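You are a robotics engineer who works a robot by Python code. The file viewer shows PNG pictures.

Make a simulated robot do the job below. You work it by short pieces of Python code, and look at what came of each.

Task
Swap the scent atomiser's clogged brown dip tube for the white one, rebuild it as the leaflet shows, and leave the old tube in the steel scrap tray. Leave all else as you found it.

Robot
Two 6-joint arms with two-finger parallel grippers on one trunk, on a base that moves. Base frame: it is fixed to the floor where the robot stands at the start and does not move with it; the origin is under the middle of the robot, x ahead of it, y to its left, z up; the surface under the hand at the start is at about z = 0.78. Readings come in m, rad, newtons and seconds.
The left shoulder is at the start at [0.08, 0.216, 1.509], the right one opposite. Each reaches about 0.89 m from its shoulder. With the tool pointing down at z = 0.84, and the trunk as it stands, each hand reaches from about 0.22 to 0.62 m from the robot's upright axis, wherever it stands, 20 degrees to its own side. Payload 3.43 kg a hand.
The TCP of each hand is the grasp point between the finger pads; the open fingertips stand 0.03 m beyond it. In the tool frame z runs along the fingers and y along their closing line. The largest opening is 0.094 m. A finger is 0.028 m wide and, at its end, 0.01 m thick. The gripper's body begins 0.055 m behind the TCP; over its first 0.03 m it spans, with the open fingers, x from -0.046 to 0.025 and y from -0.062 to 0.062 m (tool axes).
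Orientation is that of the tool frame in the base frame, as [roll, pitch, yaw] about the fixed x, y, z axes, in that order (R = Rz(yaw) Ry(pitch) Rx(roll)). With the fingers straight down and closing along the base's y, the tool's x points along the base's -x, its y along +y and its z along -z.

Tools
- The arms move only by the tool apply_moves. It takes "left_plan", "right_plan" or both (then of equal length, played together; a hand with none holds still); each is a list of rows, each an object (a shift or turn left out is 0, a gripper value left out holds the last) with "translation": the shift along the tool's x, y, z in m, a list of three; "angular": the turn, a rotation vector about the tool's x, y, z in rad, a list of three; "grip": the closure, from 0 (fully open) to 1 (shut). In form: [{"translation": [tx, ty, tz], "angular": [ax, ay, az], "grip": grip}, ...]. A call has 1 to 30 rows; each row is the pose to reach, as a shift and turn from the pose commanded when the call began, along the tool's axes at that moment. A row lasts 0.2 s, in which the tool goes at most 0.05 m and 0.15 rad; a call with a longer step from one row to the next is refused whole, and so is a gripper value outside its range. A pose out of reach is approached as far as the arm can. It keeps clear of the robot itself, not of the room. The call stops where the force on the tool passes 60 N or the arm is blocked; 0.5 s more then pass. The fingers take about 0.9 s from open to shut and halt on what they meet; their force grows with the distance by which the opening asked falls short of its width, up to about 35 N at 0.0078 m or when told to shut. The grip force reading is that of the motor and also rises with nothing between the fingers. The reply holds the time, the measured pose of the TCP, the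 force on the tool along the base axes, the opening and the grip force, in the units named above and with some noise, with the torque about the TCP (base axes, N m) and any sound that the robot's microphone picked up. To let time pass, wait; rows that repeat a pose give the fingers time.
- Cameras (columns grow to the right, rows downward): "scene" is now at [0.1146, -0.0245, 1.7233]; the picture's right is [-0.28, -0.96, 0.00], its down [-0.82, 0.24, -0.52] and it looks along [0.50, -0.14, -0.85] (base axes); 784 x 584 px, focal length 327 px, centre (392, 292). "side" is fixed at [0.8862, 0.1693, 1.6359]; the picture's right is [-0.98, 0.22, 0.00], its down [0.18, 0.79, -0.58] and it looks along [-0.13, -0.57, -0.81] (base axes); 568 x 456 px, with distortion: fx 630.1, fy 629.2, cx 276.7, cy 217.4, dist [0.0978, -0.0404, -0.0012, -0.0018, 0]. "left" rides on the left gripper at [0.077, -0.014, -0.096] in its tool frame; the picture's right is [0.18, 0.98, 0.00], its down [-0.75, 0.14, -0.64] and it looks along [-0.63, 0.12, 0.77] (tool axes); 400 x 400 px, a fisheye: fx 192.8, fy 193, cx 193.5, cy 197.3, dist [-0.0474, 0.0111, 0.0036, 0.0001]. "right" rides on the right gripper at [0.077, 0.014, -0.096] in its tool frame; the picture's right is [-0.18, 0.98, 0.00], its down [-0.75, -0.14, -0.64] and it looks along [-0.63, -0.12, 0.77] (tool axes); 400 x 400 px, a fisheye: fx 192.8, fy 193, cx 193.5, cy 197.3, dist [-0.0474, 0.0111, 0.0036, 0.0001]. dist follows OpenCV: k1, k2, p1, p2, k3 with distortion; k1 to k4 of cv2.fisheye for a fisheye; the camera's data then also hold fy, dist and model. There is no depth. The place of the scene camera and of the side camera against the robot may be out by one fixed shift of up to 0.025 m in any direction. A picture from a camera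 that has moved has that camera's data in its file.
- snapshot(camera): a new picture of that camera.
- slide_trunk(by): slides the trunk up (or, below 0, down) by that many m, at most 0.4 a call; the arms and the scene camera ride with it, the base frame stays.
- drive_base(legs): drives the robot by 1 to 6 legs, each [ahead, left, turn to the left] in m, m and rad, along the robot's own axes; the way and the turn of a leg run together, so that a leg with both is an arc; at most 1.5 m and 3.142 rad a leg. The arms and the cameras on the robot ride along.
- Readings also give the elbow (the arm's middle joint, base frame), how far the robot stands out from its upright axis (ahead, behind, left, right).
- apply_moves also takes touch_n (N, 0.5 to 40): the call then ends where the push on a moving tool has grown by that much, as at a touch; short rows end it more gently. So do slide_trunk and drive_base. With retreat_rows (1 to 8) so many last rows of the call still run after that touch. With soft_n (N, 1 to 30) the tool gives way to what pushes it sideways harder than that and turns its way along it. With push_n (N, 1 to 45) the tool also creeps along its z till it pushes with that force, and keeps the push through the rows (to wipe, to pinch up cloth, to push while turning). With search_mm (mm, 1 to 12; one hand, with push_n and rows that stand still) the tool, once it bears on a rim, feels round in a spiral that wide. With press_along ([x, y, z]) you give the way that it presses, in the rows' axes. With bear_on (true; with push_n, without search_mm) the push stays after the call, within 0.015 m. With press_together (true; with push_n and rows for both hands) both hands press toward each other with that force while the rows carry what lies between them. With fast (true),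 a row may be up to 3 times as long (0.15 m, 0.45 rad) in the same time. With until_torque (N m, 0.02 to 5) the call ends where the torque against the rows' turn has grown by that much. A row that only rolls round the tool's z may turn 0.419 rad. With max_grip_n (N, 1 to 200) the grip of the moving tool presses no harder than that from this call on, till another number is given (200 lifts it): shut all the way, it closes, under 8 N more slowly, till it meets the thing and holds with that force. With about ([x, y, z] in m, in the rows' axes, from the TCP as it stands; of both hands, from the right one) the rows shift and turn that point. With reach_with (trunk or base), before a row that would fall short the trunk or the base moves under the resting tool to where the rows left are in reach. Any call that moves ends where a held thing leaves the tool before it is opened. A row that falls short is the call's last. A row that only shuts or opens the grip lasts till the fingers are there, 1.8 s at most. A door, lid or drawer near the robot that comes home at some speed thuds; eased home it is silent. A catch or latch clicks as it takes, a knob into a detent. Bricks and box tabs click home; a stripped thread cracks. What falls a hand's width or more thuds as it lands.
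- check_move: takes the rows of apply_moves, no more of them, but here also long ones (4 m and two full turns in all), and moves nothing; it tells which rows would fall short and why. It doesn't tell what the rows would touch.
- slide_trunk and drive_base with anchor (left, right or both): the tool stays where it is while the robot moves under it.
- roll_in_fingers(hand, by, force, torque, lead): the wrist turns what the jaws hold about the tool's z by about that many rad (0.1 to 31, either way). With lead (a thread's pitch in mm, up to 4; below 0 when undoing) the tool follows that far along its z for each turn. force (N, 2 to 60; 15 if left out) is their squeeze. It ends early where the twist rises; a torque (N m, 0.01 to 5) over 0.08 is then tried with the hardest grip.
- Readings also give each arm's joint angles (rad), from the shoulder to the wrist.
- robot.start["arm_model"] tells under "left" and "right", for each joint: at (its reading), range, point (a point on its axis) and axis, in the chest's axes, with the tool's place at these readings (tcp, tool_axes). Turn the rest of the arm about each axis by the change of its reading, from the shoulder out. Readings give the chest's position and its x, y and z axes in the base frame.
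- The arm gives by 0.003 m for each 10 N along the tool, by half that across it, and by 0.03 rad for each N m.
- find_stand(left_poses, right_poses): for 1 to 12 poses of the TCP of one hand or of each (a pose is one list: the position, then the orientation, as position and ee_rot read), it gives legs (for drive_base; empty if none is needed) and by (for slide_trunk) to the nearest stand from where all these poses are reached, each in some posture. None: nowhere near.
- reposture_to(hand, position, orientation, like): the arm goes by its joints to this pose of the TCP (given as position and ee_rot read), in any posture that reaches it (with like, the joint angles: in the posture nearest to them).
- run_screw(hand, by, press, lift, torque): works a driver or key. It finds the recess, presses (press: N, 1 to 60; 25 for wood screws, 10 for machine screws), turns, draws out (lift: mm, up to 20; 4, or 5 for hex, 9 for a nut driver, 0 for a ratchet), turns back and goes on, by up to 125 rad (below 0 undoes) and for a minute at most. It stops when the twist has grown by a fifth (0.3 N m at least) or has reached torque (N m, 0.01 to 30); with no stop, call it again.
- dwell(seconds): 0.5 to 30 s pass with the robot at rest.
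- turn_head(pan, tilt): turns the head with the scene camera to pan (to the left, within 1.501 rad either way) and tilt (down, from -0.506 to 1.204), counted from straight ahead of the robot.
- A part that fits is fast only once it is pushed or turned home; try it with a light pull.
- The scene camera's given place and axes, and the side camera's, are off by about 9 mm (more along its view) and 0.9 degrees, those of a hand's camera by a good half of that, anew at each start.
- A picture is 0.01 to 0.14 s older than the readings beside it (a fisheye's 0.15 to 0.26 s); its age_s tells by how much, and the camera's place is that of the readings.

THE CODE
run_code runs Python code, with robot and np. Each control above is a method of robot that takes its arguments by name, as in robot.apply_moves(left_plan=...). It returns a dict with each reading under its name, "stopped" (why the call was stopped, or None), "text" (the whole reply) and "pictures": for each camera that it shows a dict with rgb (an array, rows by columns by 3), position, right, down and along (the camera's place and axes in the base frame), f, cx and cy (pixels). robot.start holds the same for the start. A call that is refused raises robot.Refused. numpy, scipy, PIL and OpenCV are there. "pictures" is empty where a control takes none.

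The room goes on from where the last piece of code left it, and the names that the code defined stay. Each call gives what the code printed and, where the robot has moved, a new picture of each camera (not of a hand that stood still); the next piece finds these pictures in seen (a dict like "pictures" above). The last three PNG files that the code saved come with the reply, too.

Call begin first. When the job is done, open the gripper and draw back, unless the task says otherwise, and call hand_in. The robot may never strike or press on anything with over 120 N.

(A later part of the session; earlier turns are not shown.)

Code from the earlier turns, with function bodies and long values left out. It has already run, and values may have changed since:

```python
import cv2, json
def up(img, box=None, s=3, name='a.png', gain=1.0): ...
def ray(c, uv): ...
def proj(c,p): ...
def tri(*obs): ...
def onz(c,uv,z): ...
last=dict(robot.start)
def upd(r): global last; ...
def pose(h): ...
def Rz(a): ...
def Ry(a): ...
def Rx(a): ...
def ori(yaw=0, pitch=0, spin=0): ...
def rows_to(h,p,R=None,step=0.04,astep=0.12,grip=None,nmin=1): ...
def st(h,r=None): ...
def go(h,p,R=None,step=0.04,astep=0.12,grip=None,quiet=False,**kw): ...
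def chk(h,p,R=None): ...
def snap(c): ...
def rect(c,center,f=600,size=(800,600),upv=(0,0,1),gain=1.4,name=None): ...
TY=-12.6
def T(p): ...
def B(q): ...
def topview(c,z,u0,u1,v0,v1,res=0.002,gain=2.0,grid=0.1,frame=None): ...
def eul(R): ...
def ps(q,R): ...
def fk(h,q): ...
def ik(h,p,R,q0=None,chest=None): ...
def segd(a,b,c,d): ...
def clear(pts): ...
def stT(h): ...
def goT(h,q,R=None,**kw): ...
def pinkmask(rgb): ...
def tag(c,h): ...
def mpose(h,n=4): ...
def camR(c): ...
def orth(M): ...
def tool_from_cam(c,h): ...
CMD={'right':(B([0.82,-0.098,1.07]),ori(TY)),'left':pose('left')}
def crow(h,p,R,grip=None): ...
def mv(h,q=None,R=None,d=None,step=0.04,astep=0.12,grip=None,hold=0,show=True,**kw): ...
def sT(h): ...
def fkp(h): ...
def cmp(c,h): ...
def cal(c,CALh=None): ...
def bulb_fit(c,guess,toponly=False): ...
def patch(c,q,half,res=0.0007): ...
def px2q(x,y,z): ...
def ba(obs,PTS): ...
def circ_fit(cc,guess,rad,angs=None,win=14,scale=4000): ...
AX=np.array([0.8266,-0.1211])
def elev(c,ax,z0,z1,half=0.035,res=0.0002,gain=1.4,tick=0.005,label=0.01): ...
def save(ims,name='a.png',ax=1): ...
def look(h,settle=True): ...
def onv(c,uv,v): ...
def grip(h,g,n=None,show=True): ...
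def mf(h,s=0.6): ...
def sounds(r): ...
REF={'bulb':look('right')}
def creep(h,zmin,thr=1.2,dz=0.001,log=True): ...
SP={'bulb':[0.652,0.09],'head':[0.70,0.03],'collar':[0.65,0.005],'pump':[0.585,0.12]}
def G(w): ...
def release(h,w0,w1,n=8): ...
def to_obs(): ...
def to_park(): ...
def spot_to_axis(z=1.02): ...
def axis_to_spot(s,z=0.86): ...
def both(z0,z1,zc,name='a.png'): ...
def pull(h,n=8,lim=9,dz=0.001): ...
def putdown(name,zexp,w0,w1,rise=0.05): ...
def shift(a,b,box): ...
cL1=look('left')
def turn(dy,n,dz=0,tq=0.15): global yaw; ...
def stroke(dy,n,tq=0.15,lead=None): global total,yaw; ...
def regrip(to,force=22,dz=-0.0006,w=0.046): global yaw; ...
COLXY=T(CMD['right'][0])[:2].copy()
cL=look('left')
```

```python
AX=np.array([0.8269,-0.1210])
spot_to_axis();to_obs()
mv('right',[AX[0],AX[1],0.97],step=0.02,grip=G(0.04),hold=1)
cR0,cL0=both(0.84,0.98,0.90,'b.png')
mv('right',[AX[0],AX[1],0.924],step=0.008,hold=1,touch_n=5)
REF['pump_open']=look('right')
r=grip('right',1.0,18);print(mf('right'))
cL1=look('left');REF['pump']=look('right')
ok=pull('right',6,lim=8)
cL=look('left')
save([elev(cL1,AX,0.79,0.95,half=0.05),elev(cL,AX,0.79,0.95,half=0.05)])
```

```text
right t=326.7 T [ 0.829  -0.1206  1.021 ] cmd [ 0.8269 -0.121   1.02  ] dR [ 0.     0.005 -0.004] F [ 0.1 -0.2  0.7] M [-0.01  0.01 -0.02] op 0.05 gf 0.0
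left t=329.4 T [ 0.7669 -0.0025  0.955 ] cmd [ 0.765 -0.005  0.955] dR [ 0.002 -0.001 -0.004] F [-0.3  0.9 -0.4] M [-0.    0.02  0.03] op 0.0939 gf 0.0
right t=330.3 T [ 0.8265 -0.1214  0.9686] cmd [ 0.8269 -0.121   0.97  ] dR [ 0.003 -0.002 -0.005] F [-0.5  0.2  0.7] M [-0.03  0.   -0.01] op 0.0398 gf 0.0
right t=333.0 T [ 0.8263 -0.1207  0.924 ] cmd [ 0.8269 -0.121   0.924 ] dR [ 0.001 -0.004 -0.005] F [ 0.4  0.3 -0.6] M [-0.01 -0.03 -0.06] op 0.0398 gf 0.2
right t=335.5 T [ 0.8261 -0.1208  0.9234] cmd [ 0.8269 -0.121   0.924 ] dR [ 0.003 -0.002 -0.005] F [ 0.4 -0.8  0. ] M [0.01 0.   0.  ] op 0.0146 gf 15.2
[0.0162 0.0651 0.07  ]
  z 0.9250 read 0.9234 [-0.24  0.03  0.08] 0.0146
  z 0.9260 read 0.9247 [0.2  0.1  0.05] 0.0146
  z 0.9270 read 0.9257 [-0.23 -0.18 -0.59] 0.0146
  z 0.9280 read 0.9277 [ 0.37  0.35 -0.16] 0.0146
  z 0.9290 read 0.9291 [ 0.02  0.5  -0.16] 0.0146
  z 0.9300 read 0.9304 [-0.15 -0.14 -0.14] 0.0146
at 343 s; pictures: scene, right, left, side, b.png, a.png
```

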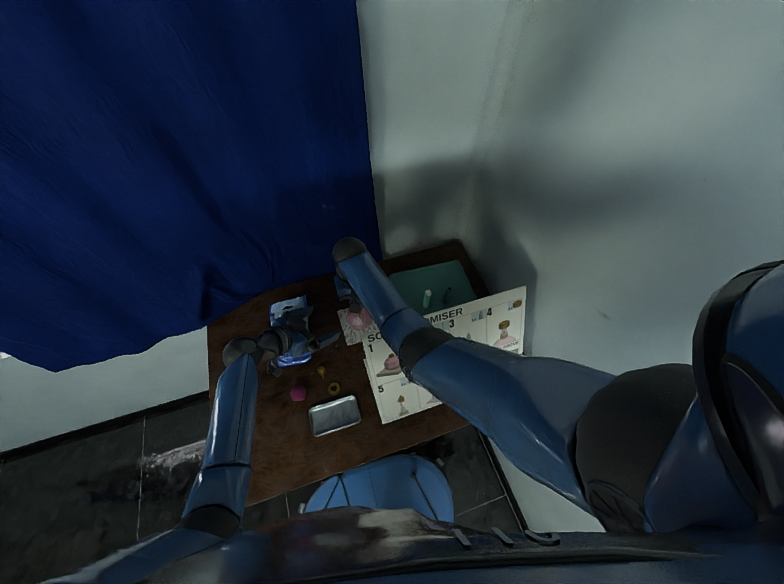

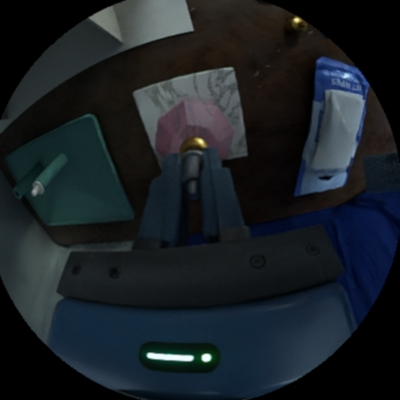

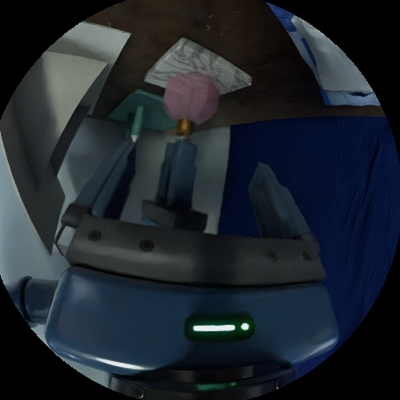

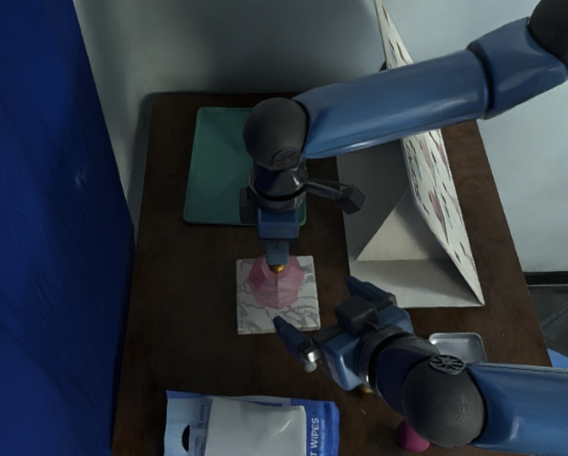

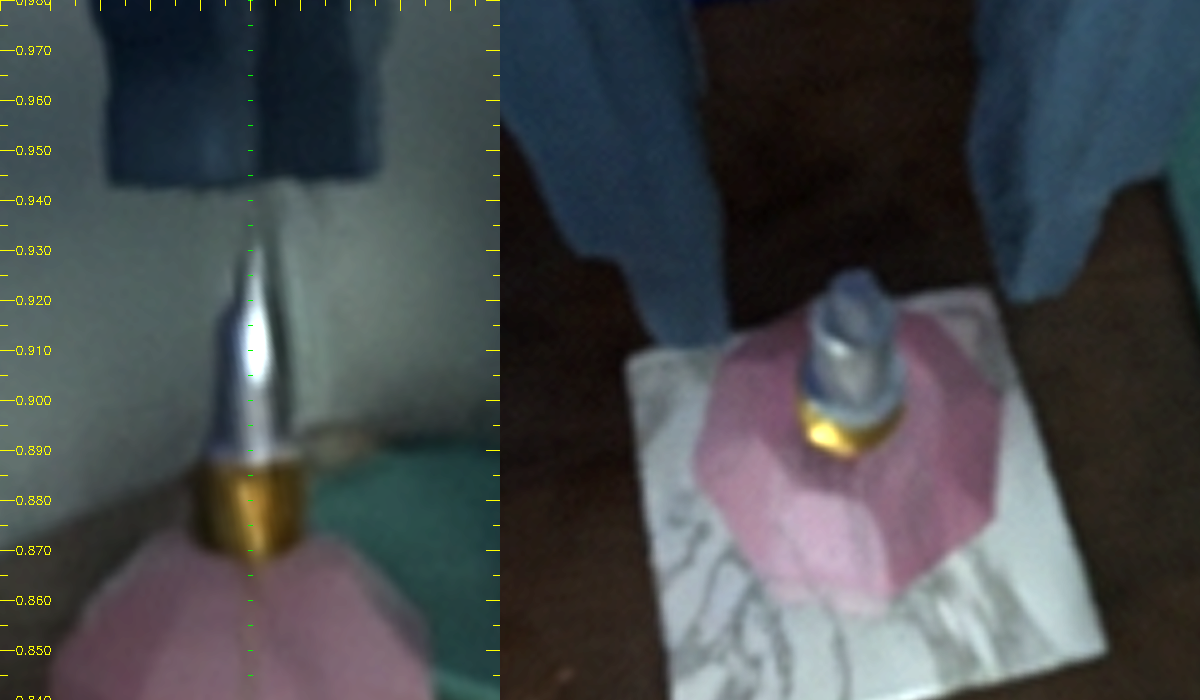

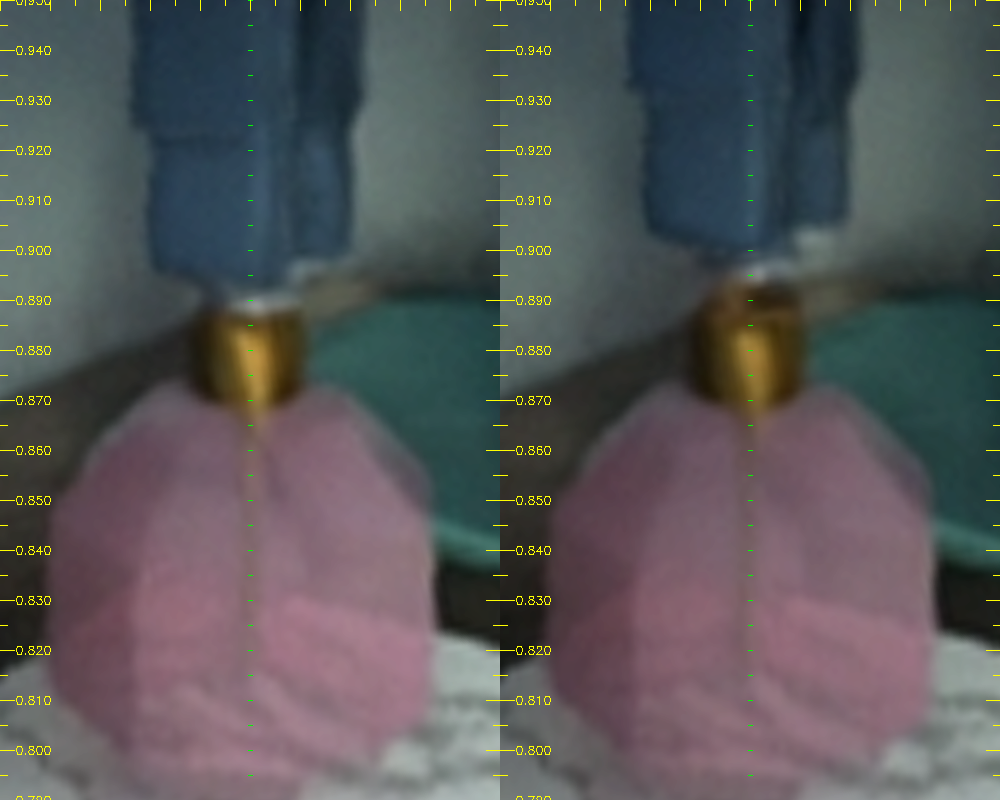

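```python
mv('right',[AX[0],AX[1],0.952],step=0.003,hold=1)
cL=look('left');REF['pump_up']=look('right');REF['pump_upL']=cL
save([elev(cL,AX,0.80,0.96,half=0.05,res=0.00016,gain=1.8),cv2.resize(rect(cal(REF['pump_up']),B([AX[0],AX[1],0.90]),f=1200,size=(500,500),gain=1.8)['rgb'],(1000,1000))])
```

```text
right t=344.9 T [ 0.8271 -0.1199  0.952 ] cmd [ 0.8269 -0.121   0.952 ] dR [ 0.001 -0.002 -0.005] F [0.4 0.2 0. ] M [-0.03 -0.02  0.  ] op 0.0146 gf 15.5
at 346 s; pictures: scene, right, side, a.png
```

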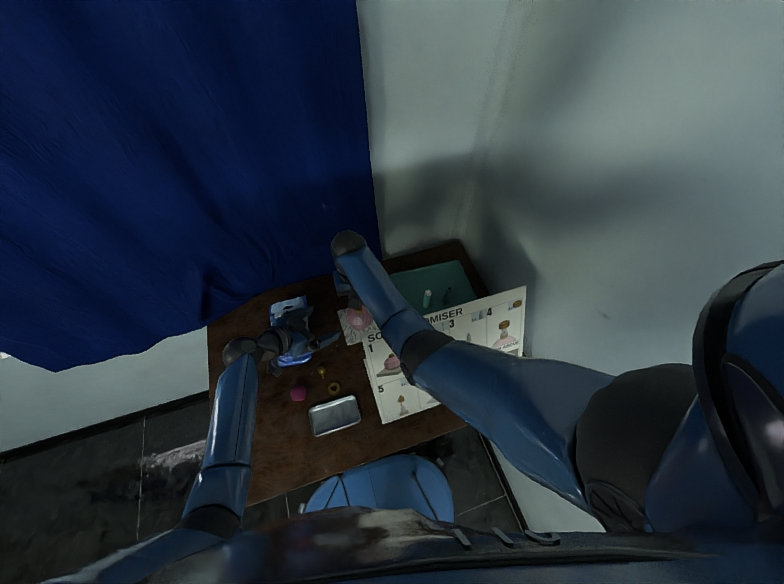

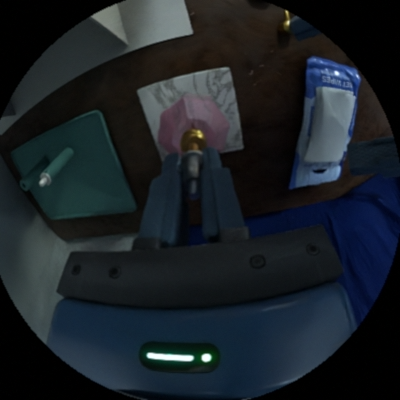

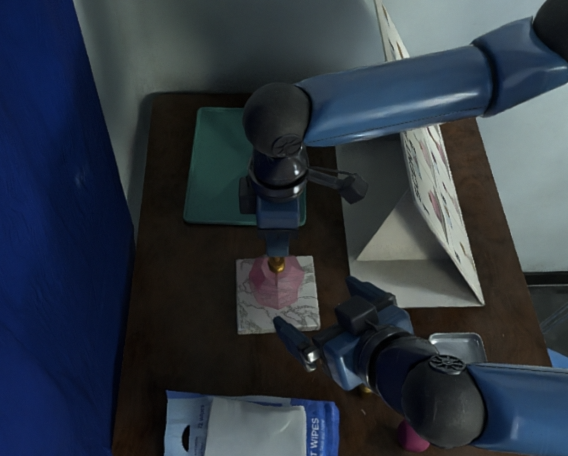

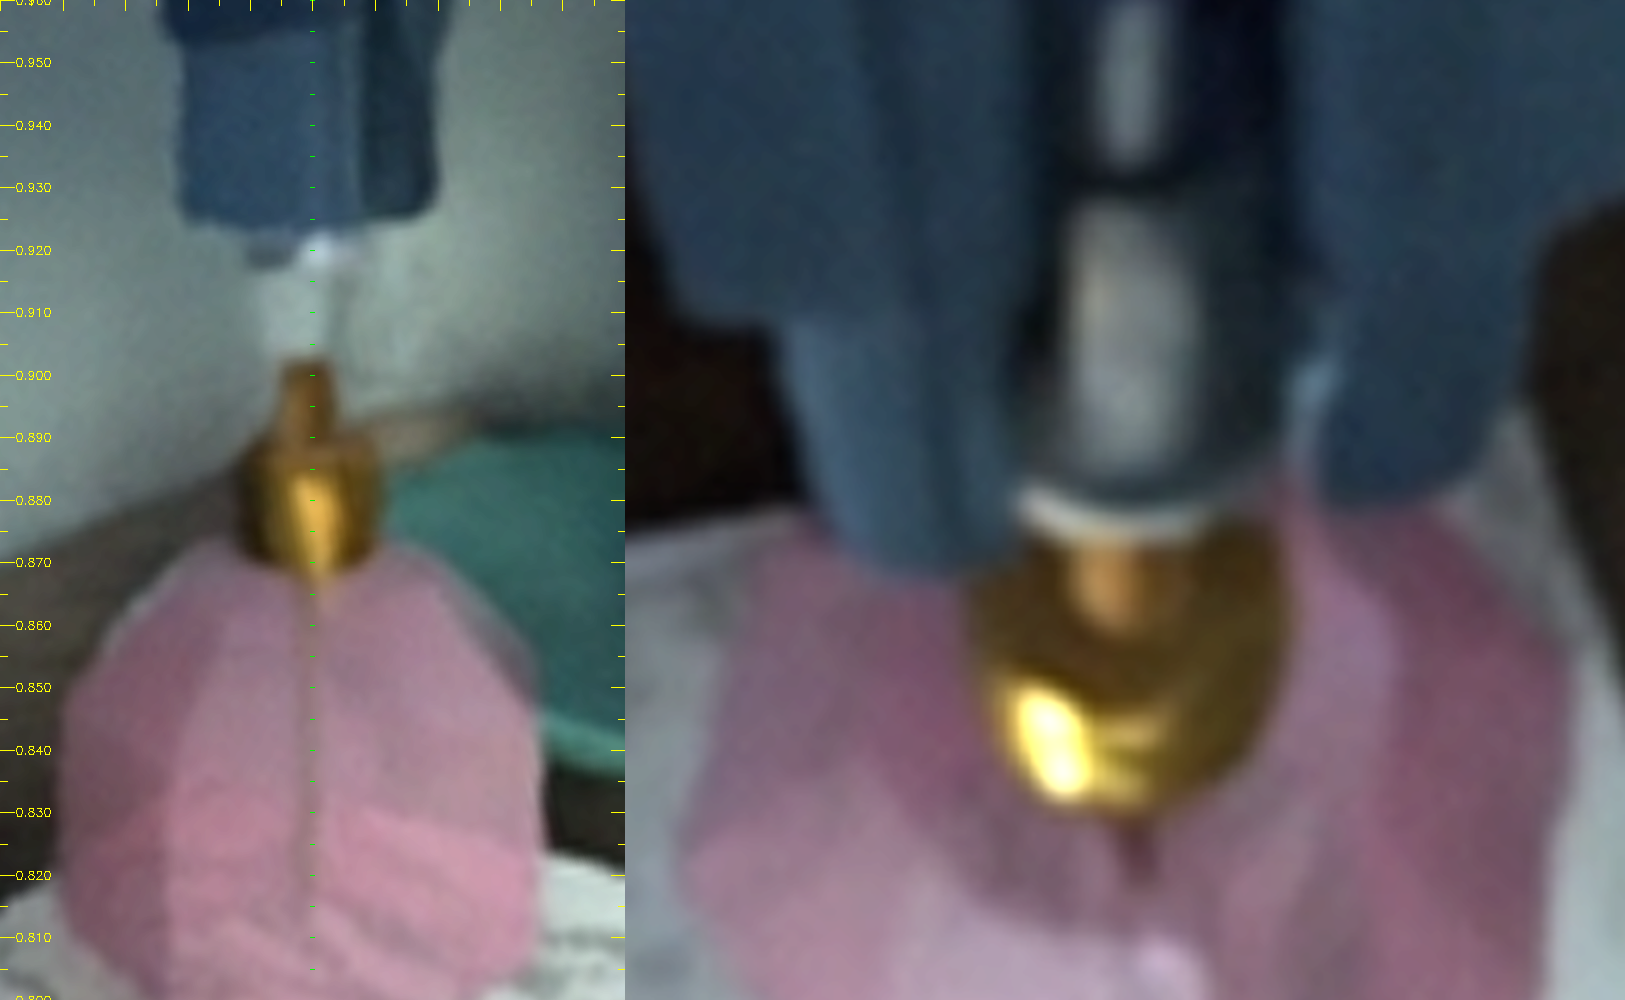

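```python
to_park()
SP['pump']=[0.59,0.118]
print(robot.check_move(right_plan=[crow('right',B([0.78,0.02,1.02]),ori(TY)),crow('right',B([*SP['pump'],0.95]),ori(TY)),crow('right',B([*SP['pump'],0.81]),ori(TY))])['text'])
axis_to_spot(SP['pump'],0.87)
if not last['stopped']: putdown('pump',0.817,0.0146,0.035)
```

```text
left t=348.7 T [0.7185 0.301  1.0174] cmd [0.72 0.3  1.02] dR [ 0.003  0.    -0.002] F [-0.1 -0.   0.5] M [0.02 0.   0.02] op 0.0939 gf 0.2
every row is in reach
right t=354.9 T [0.5909 0.1195 0.8703] cmd [0.59  0.118 0.87 ] dR [ 0.001 -0.002 -0.003] F [ 0.5 -0.1  0. ] M [0.04 0.02 0.02] op 0.0146 gf 16.0
right t=357.2 T [0.5914 0.1173 0.8213] cmd [0.59  0.118 0.821] dR [ 0.001 -0.002 -0.003] F [ 0.7 -0.4 -0.7] M [-0.04 -0.02  0.01] op 0.0146 gf 15.3
  z 0.8200 read 0.8188 [ 0.12 -0.08  0.06] 0.0146
  z 0.8190 read 0.8187 [0.14 0.23 0.13] 0.0146
  z 0.8180 read 0.8180 [ 0.17 -0.12 -0.12] 0.0146
  z 0.8170 read 0.8164 [ 0.09 -0.45  1.47] 0.0146
right t=364.4 T [0.5915 0.1177 0.8157] cmd [0.59   0.118  0.8172] dR [ 0.003 -0.    -0.003] F [ 0.4 -0.  -0.6] M [ 0.03 -0.02  0.03] op 0.0344 gf 0.1
right t=366.1 T [0.5904 0.1187 0.8676] cmd [0.59   0.118  0.8672] dR [ 0.003 -0.    -0.003] F [-0.8 -0.4 -1. ] M [ 0.   -0.02  0.02] op 0.0344 gf 0.1
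at 367 s; pictures: scene, right, left, side, a.png
```

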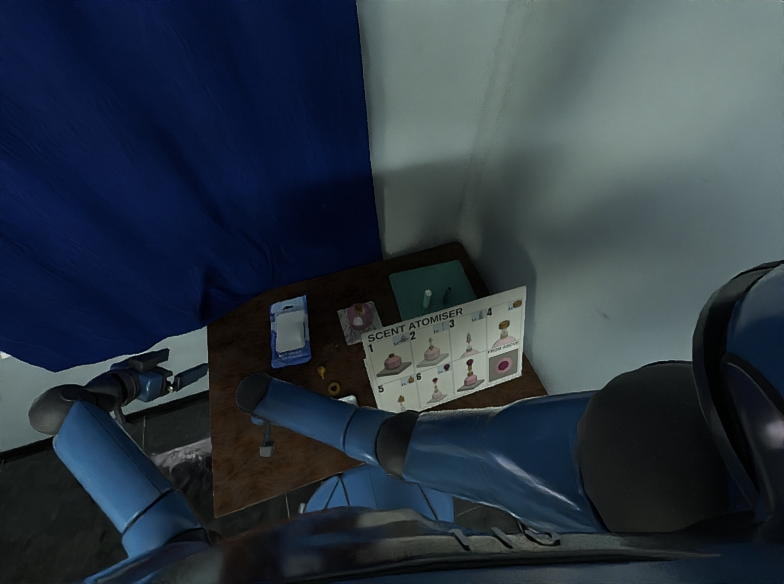

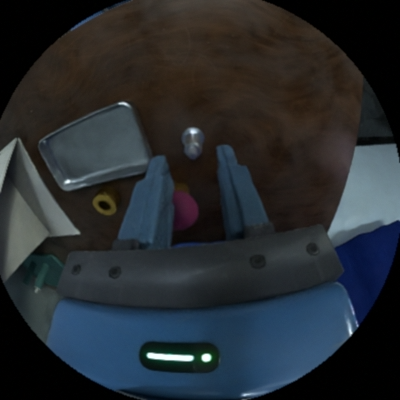

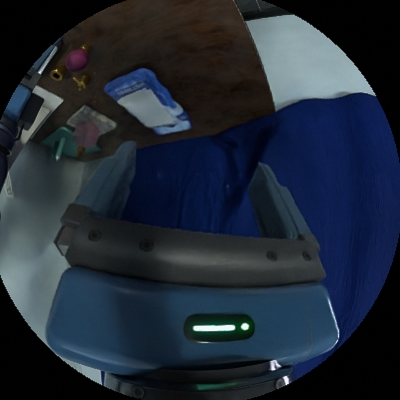

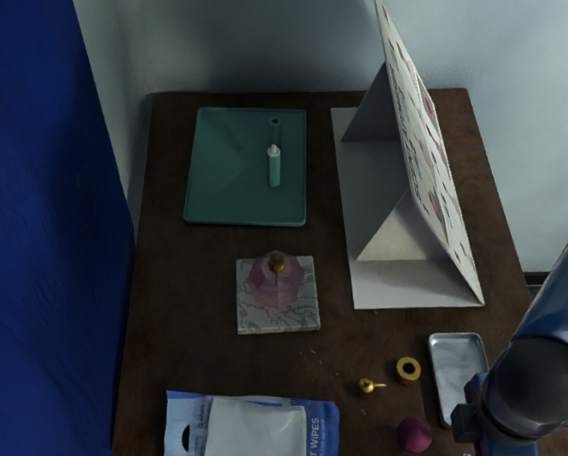

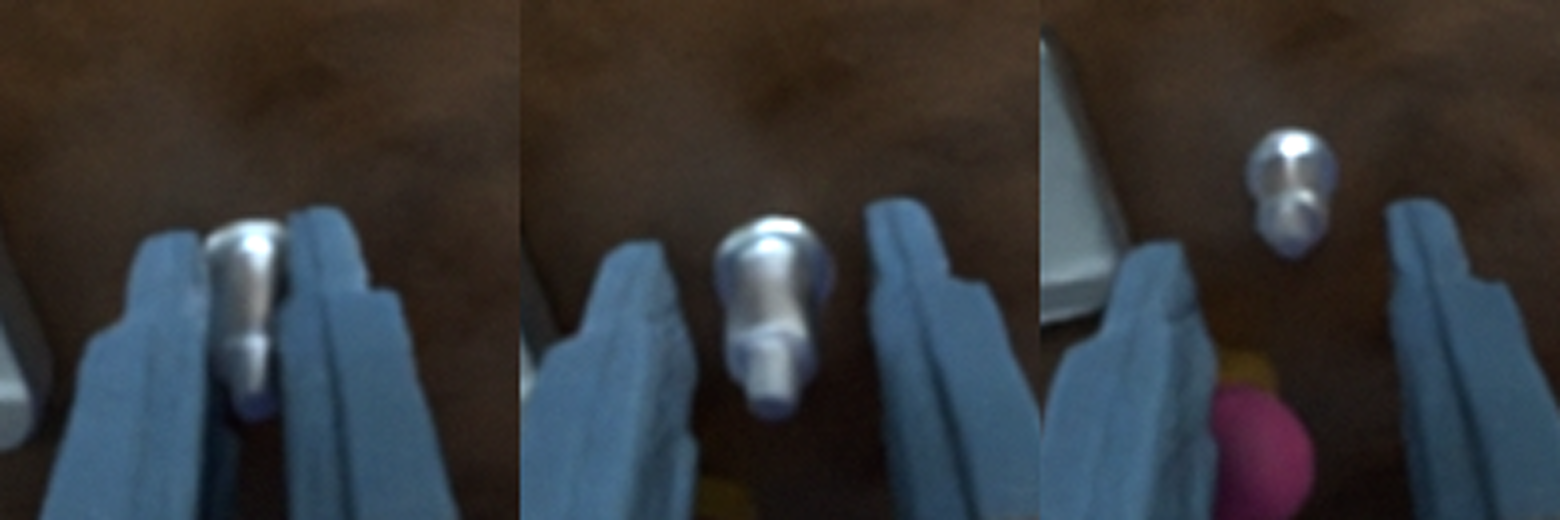

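```python
spot_to_axis();to_obs()
mv('right',[AX[0],AX[1],0.945],step=0.02,grip=G(0.03),hold=1)
cR0,cL0=both(0.84,0.96,0.895,'b.png');REF['tube_above']=cR0
mv('right',[AX[0],AX[1],0.919],step=0.005,hold=1,touch_n=4)
cR,cL=both(0.84,0.96,0.895);REF['tube_open']=cR
```

```text
right t=371.5 T [ 0.8265 -0.1227  1.0194] cmd [ 0.8269 -0.121   1.02  ] dR [ 0.001 -0.    -0.004] F [ 0.2  0.6 -0.2] M [-0.03  0.05  0.02] op 0.0344 gf 0.1
left t=374.4 T [ 0.7655 -0.0038  0.9555] cmd [ 0.765 -0.005  0.955] dR [-0.001 -0.    -0.002] F [-0.5  0.6 -0.3] M [ 0.01  0.03 -0.03] op 0.0939 gf 0.0
right t=375.5 T [ 0.8283 -0.1202  0.9447] cmd [ 0.8269 -0.121   0.945 ] dR [ 0.006  0.001 -0.005] F [ 0.3 -1.  -0.4] M [-0.01 -0.01 -0.03] op 0.0296 gf 0.0
right t=377.6 T [ 0.8269 -0.1203  0.9191] cmd [ 0.8269 -0.121   0.919 ] dR [ 0.005  0.001 -0.005] F [ 0.1 -0.6  0.1] M [ 0.03 -0.02  0.  ] op 0.0296 gf 0.0
at 378 s; pictures: scene, right, left, side, b.png, a.png
```

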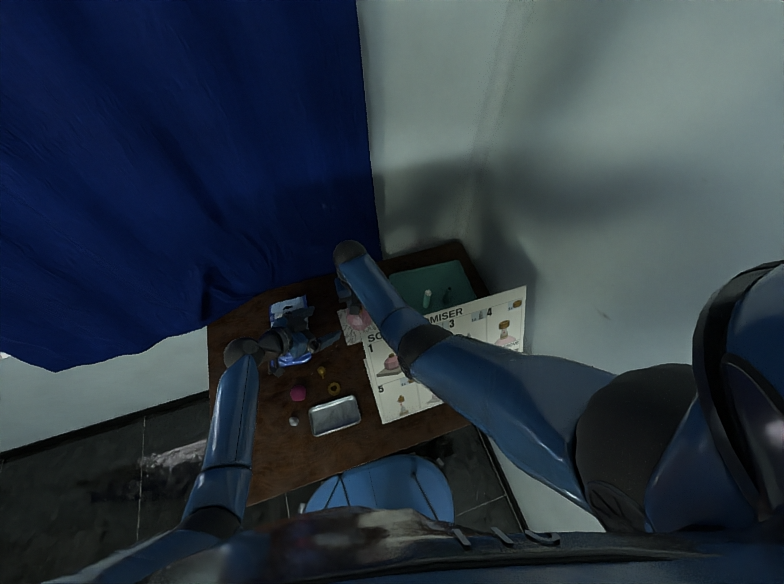

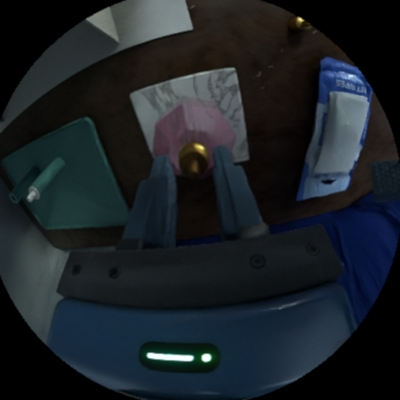

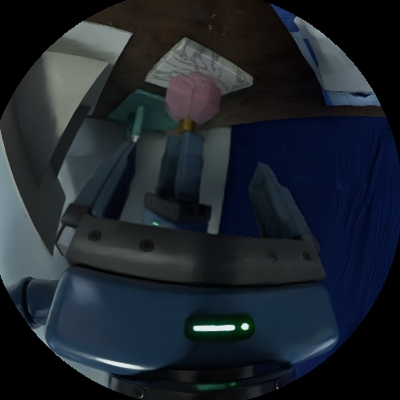

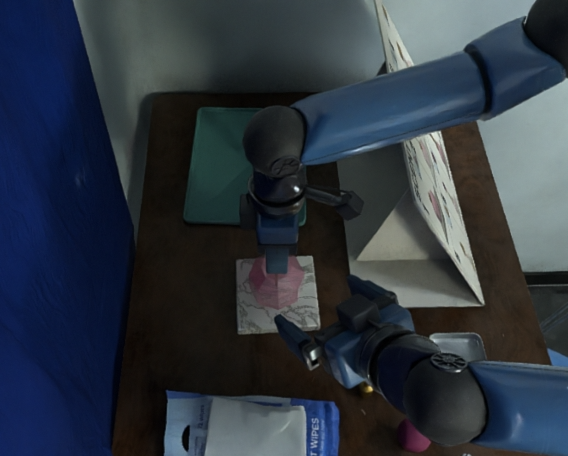

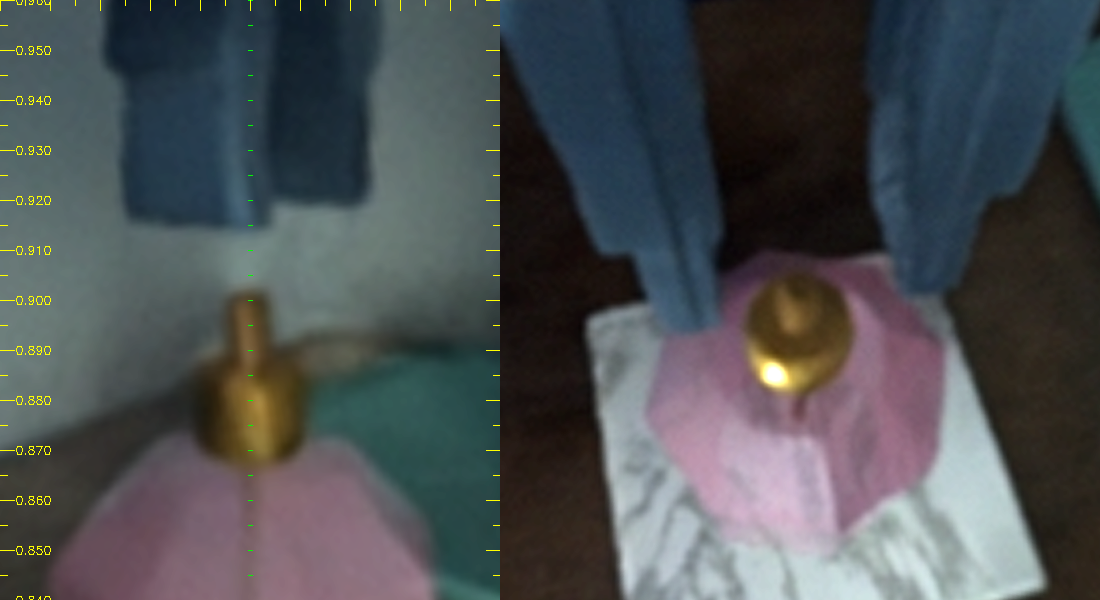

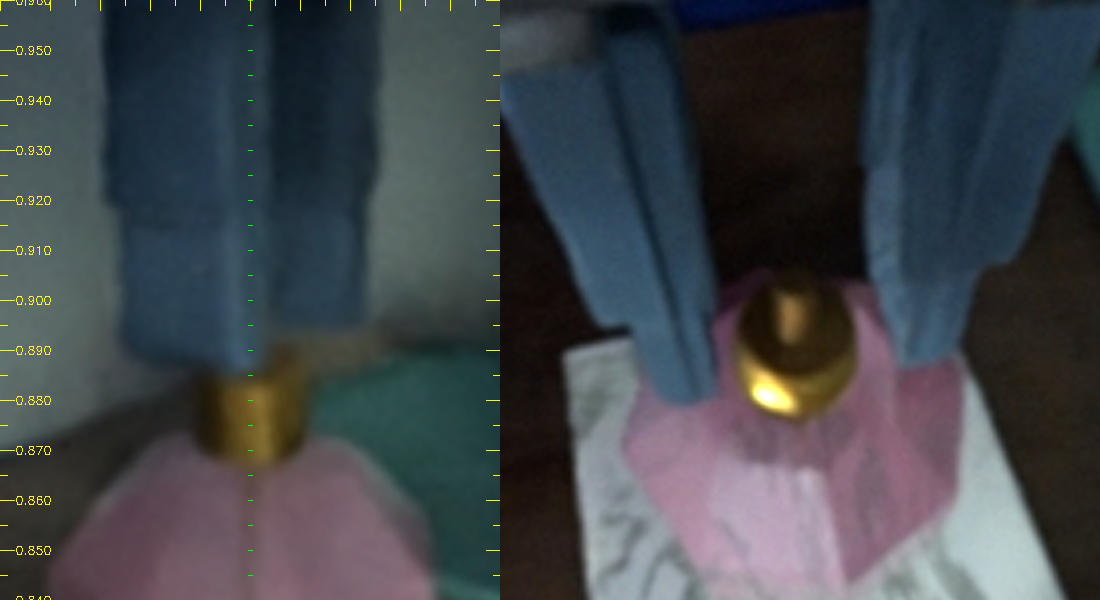

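```python
r=grip('right',1.0,15);print(mf('right'))
REF['tube']=look('right')
ok=pull('right',4,lim=7)
if ok:
    mv('right',[AX[0],AX[1],0.96],step=0.004,hold=1,touch_n=3)
    cLa=look('left')
    if not last['stopped']:
        mv('right',[AX[0],AX[1],1.008],step=0.004,hold=1,touch_n=3)
cL=look('left');REF['tube_up']=look('right');REF['tube_upL']=cL
save([elev(cLa,AX,0.82,1.01,half=0.04,gain=1.6),elev(cL,AX,0.82,1.01,half=0.04,gain=1.6),cv2.resize(rect(cal(REF['tube_up']),B([AX[0],AX[1],0.93]),f=900,size=(400,475),gain=1.8)['rgb'],(800,950))])
```

```text
right t=380.3 T [ 0.8271 -0.1201  0.9192] cmd [ 0.8269 -0.121   0.919 ] dR [ 0.006  0.001 -0.005] F [-0.6 -0.5  0.9] M [ 0.03 -0.01 -0.03] op 0.0079 gf 19.2
[ 0.0547 -0.3362 -0.08  ]
  z 0.9200 read 0.9187 [-0.09  0.25 -0.21] 0.0079
  z 0.9210 read 0.9202 [-0.07 -0.27  0.06] 0.0079
  z 0.9220 read 0.9206 [ 0.45  0.01 -0.01] 0.0079
  z 0.9230 read 0.9219 [-0.19 -0.33 -0.23] 0.0079
right t=387.4 T [ 0.8275 -0.1197  0.9597] cmd [ 0.8269 -0.121   0.96  ] dR [ 0.005  0.001 -0.005] F [0.2 0.2 0.4] M [ 0.01  0.01 -0.03] op 0.0079 gf 19.1
right t=390.7 T [ 0.8271 -0.1201  1.0084] cmd [ 0.8269 -0.121   1.008 ] dR [ 0.005  0.001 -0.005] F [-0.3  0.9  0.2] M [-0.    0.01  0.  ] op 0.0079 gf 19.1
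at 392 s; pictures: scene, right, side, a.png
```

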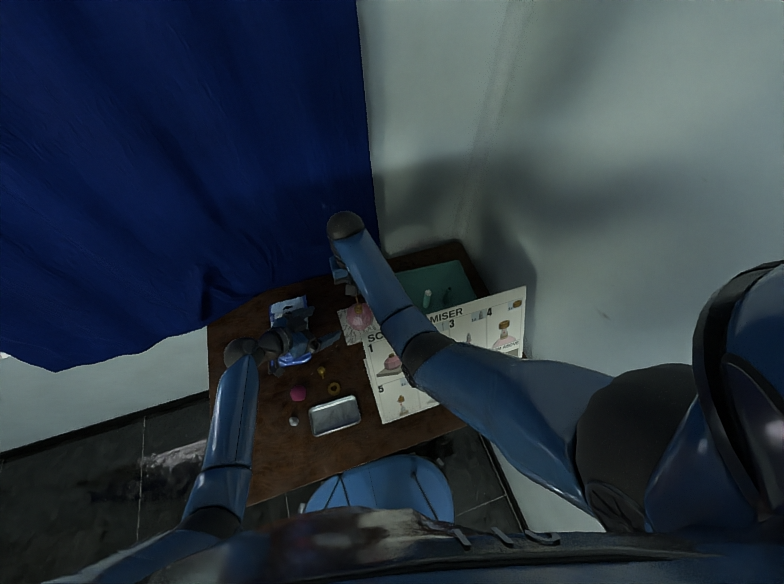

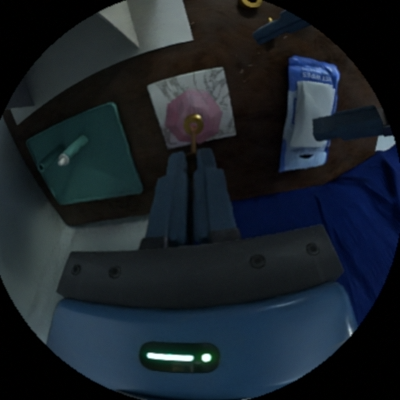

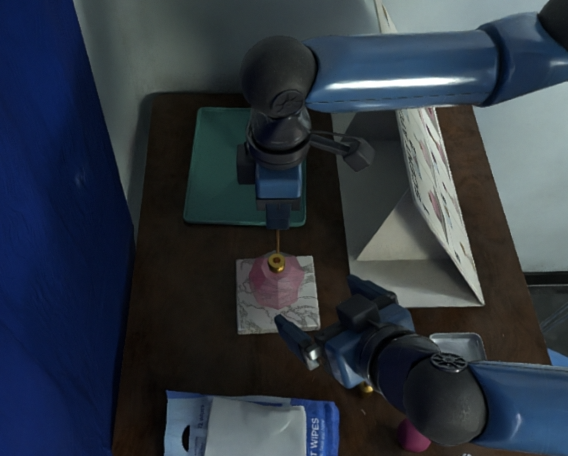

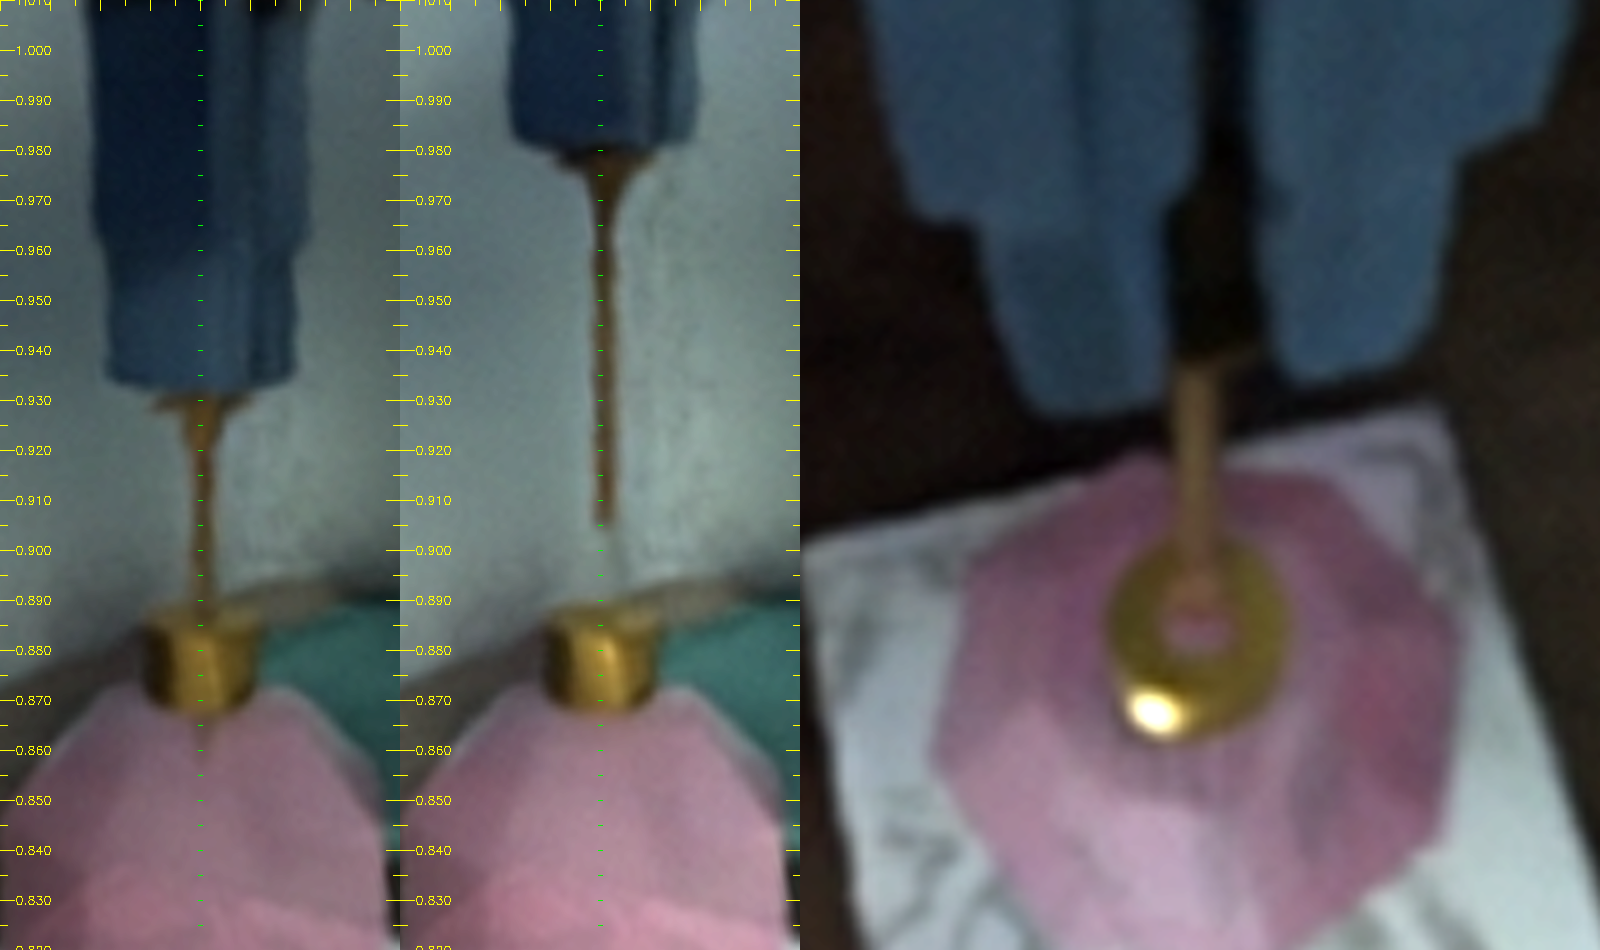

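```python
RL=ori(TY-58,58);zl=T(RL[:,2])
GP=np.array([0.805,-0.05,0.992])
mv('right',[AX[0],AX[1],1.06],step=0.02)
mv('left',GP-0.085*zl,RL,step=0.025,grip=G(0.04),hold=2)
mv('right',[GP[0],GP[1],1.06],step=0.015,hold=1)
print(robot.check_move(left_plan=[crow('left',B(GP-0.05*zl),RL),crow('left',B(GP-0.02*zl),RL)])['text'])
cL=look('left')
def mark(c,pts,center,f=700,size=(700,700),gain=1.6):
    cc=cal(c) if 'hand' in c else c
    rc=rect(cc,B(center),f=f,size=size,gain=gain);im=np.ascontiguousarray(rc['rgb'])
    for p in pts:
        u,v=proj(rc,B(p));cv2.circle(im,(int(round(u)),int(round(v))),2,(0,255,0),-1)
    return im
save(mark(cL,[[GP[0],GP[1],z] for z in (0.956,0.992,1.03)],GP))
```

```text
right t=392.7 T [ 0.8269 -0.1195  1.0602] cmd [ 0.8269 -0.121   1.06  ] dR [ 0.005  0.001 -0.005] F [ 0.4 -0.   0.1] M [0.   0.04 0.03] op 0.0079 gf 19.4
left t=394.1 T [0.7666 0.0126 1.038 ] cmd [0.7668 0.0111 1.037 ] dR [-0.004  0.001 -0.004] F [ 0.2  0.1 -0.1] M [0.01 0.   0.01] op 0.0401 gf 0.0
right t=395.6 T [ 0.8068 -0.0492  1.061 ] cmd [ 0.805 -0.05   1.06 ] dR [-0.004 -0.001 -0.003] F [-0.4 -0.1  0.6] M [-0.01 -0.    0.03] op 0.0079 gf 19.2
every row is in reach
at 396 s; pictures: scene, right, left, side, a.png
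```

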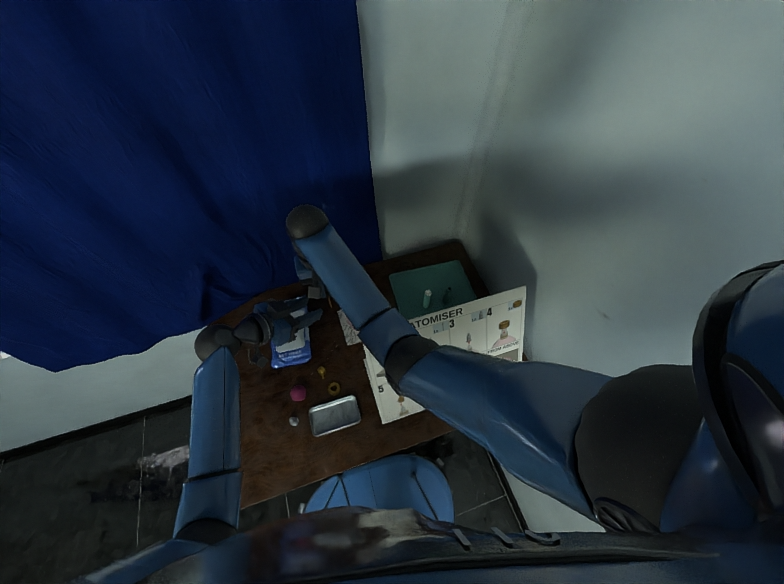

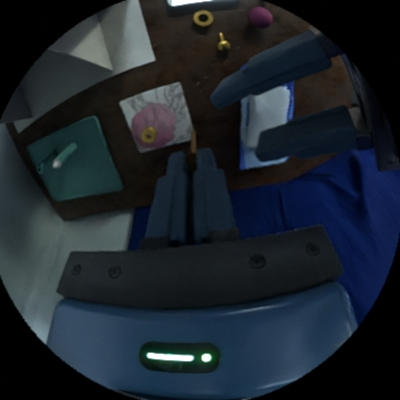

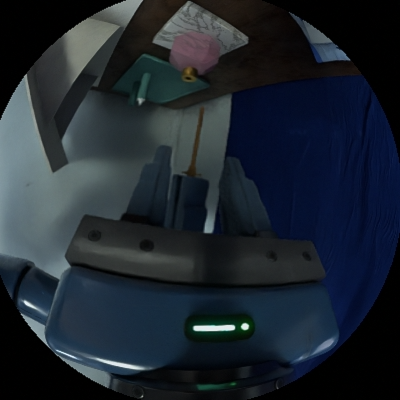

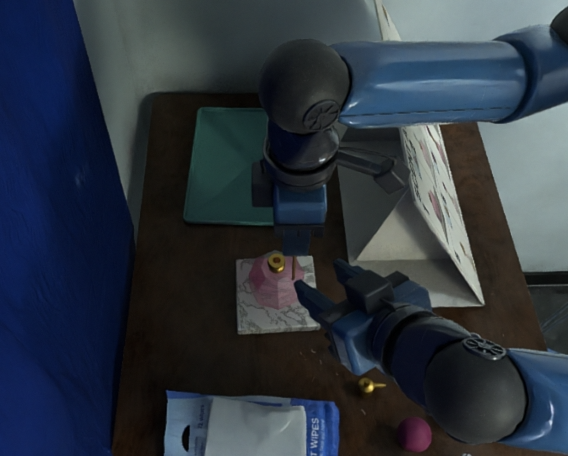

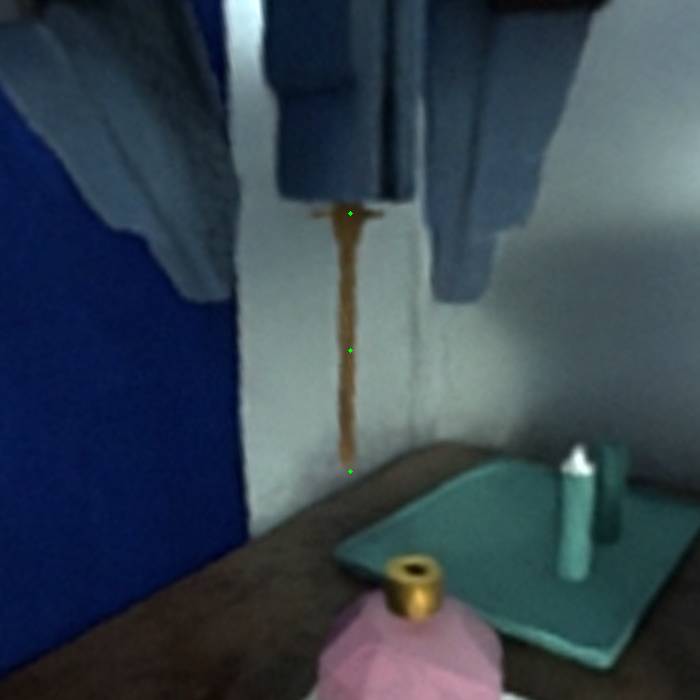

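```python
mv('left',GP-0.02*zl,RL,step=0.006,hold=1,touch_n=4)
mv('left',grip=G(0.016),hold=3)
cL=look('left');cR=look('right',settle=False)
save([mark(cL,[[GP[0],GP[1],z] for z in (0.956,0.992,1.03)],GP),mark(cR,[[GP[0],GP[1],z] for z in (0.956,0.992,1.03)],GP,gain=2)])
```

```text
left t=399.4 T [ 0.7973 -0.035   1.0028] cmd [ 0.796  -0.0356  1.0026] dR [-0.002  0.001 -0.002] F [-0.5  0.3  0.5] M [-0.02 -0.01  0.01] op 0.0401 gf 0.0
left t=400.7 T [ 0.7976 -0.0351  1.0025] cmd [ 0.796  -0.0356  1.0026] dR [-0.     0.001 -0.002] F [-0.3 -0.6  0.1] M [0.01 0.   0.  ] op 0.0159 gf 0.1
at 401 s; pictures: scene, left, side, a.png
```

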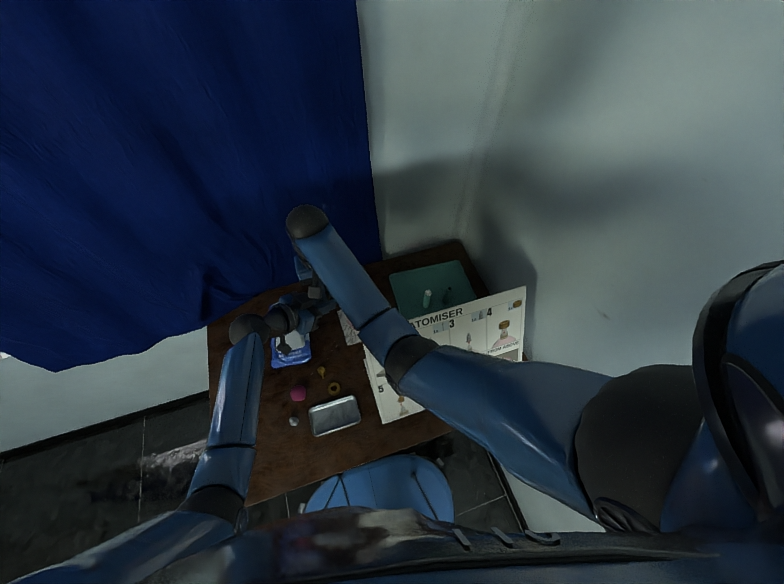

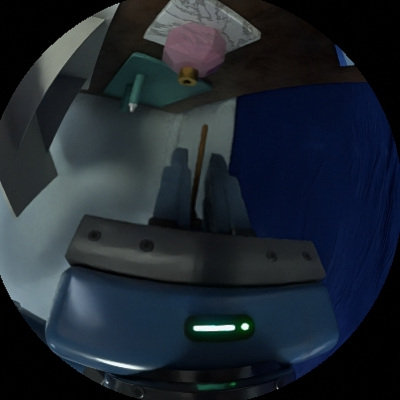

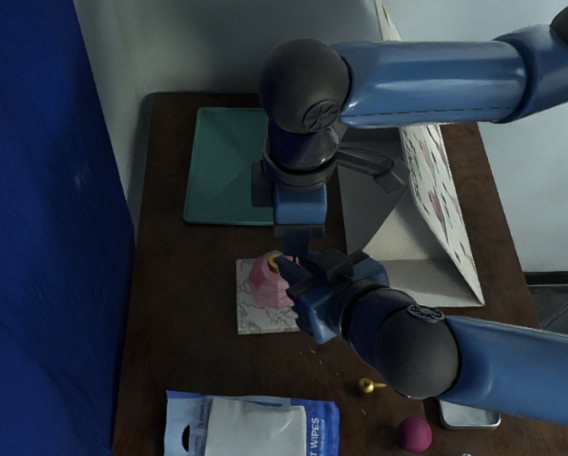

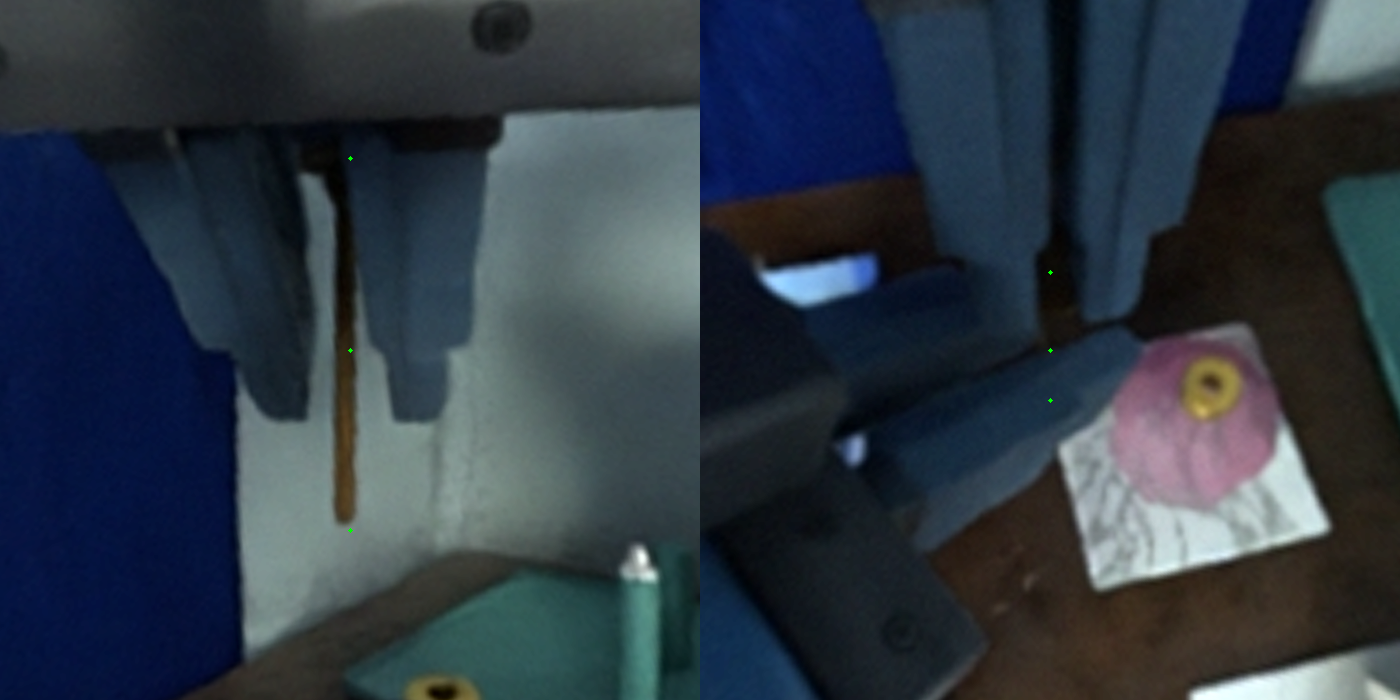

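```python
mv('left',d=[0.0007,0.00045,0],hold=2)
r=grip('left',1.0,12);print(mf('left'),T(last['right_mean force']))
if 0.002<last['left_opening']<0.008:
    release('right',0.0079,0.03,n=5)
    mv('right',d=[0,0,0.02],step=0.01)
    mv('right',[0.83,-0.16,1.075],step=0.03)
cL=look('left');sT('left')
save(mark(cL,[[GP[0],GP[1],z] for z in (0.956,0.992,1.03)],GP))
```

```text
left t=401.9 T [ 0.7976 -0.0351  1.0025] cmd [ 0.7967 -0.0352  1.0026] dR [-0.     0.001 -0.002] F [-0.2  0.6  0.7] M [-0.01 -0.03  0.  ] op 0.0159 gf 0.1
left t=403.7 T [ 0.7979 -0.035   1.0033] cmd [ 0.7967 -0.0352  1.0026] dR [-0.001  0.002 -0.005] F [ 0.4 -0.8  0.8] M [ 0.01  0.06 -0.02] op 0.0035 gf 12.0
[ 0.7298 -0.6976  0.76  ] [-0.7837  0.4806 -1.11  ]
right t=405.9 T [ 0.8065 -0.0496  1.0606] cmd [ 0.805 -0.05   1.06 ] dR [-0.004 -0.001 -0.003] F [-0.1 -0.2  0.3] M [-0.02 -0.02  0.01] op 0.0296 gf 0.1
right t=406.8 T [ 0.8054 -0.0503  1.0807] cmd [ 0.805 -0.05   1.08 ] dR [-0.004 -0.003 -0.003] F [-0.2 -0.  -0.4] M [ 0.03  0.04 -0.02] op 0.0296 gf 0.0
right t=408.2 T [ 0.8315 -0.1589  1.0758] cmd [ 0.83  -0.16   1.075] dR [-0.004 -0.001 -0.003] F [0.7 0.2 0.2] M [ 0.01  0.03 -0.03] op 0.0296 gf 0.0
left t=408.7 T [ 0.7983 -0.0352  1.0031] cmd [ 0.7967 -0.0352  1.0026] dR [-0.002  0.003 -0.006] F [-0.8 -0.3 -0.3] M [ 0.01  0.   -0.02] op 0.0035 gf 12.6
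at 409 s; pictures: scene, right, left, side, a.png
```

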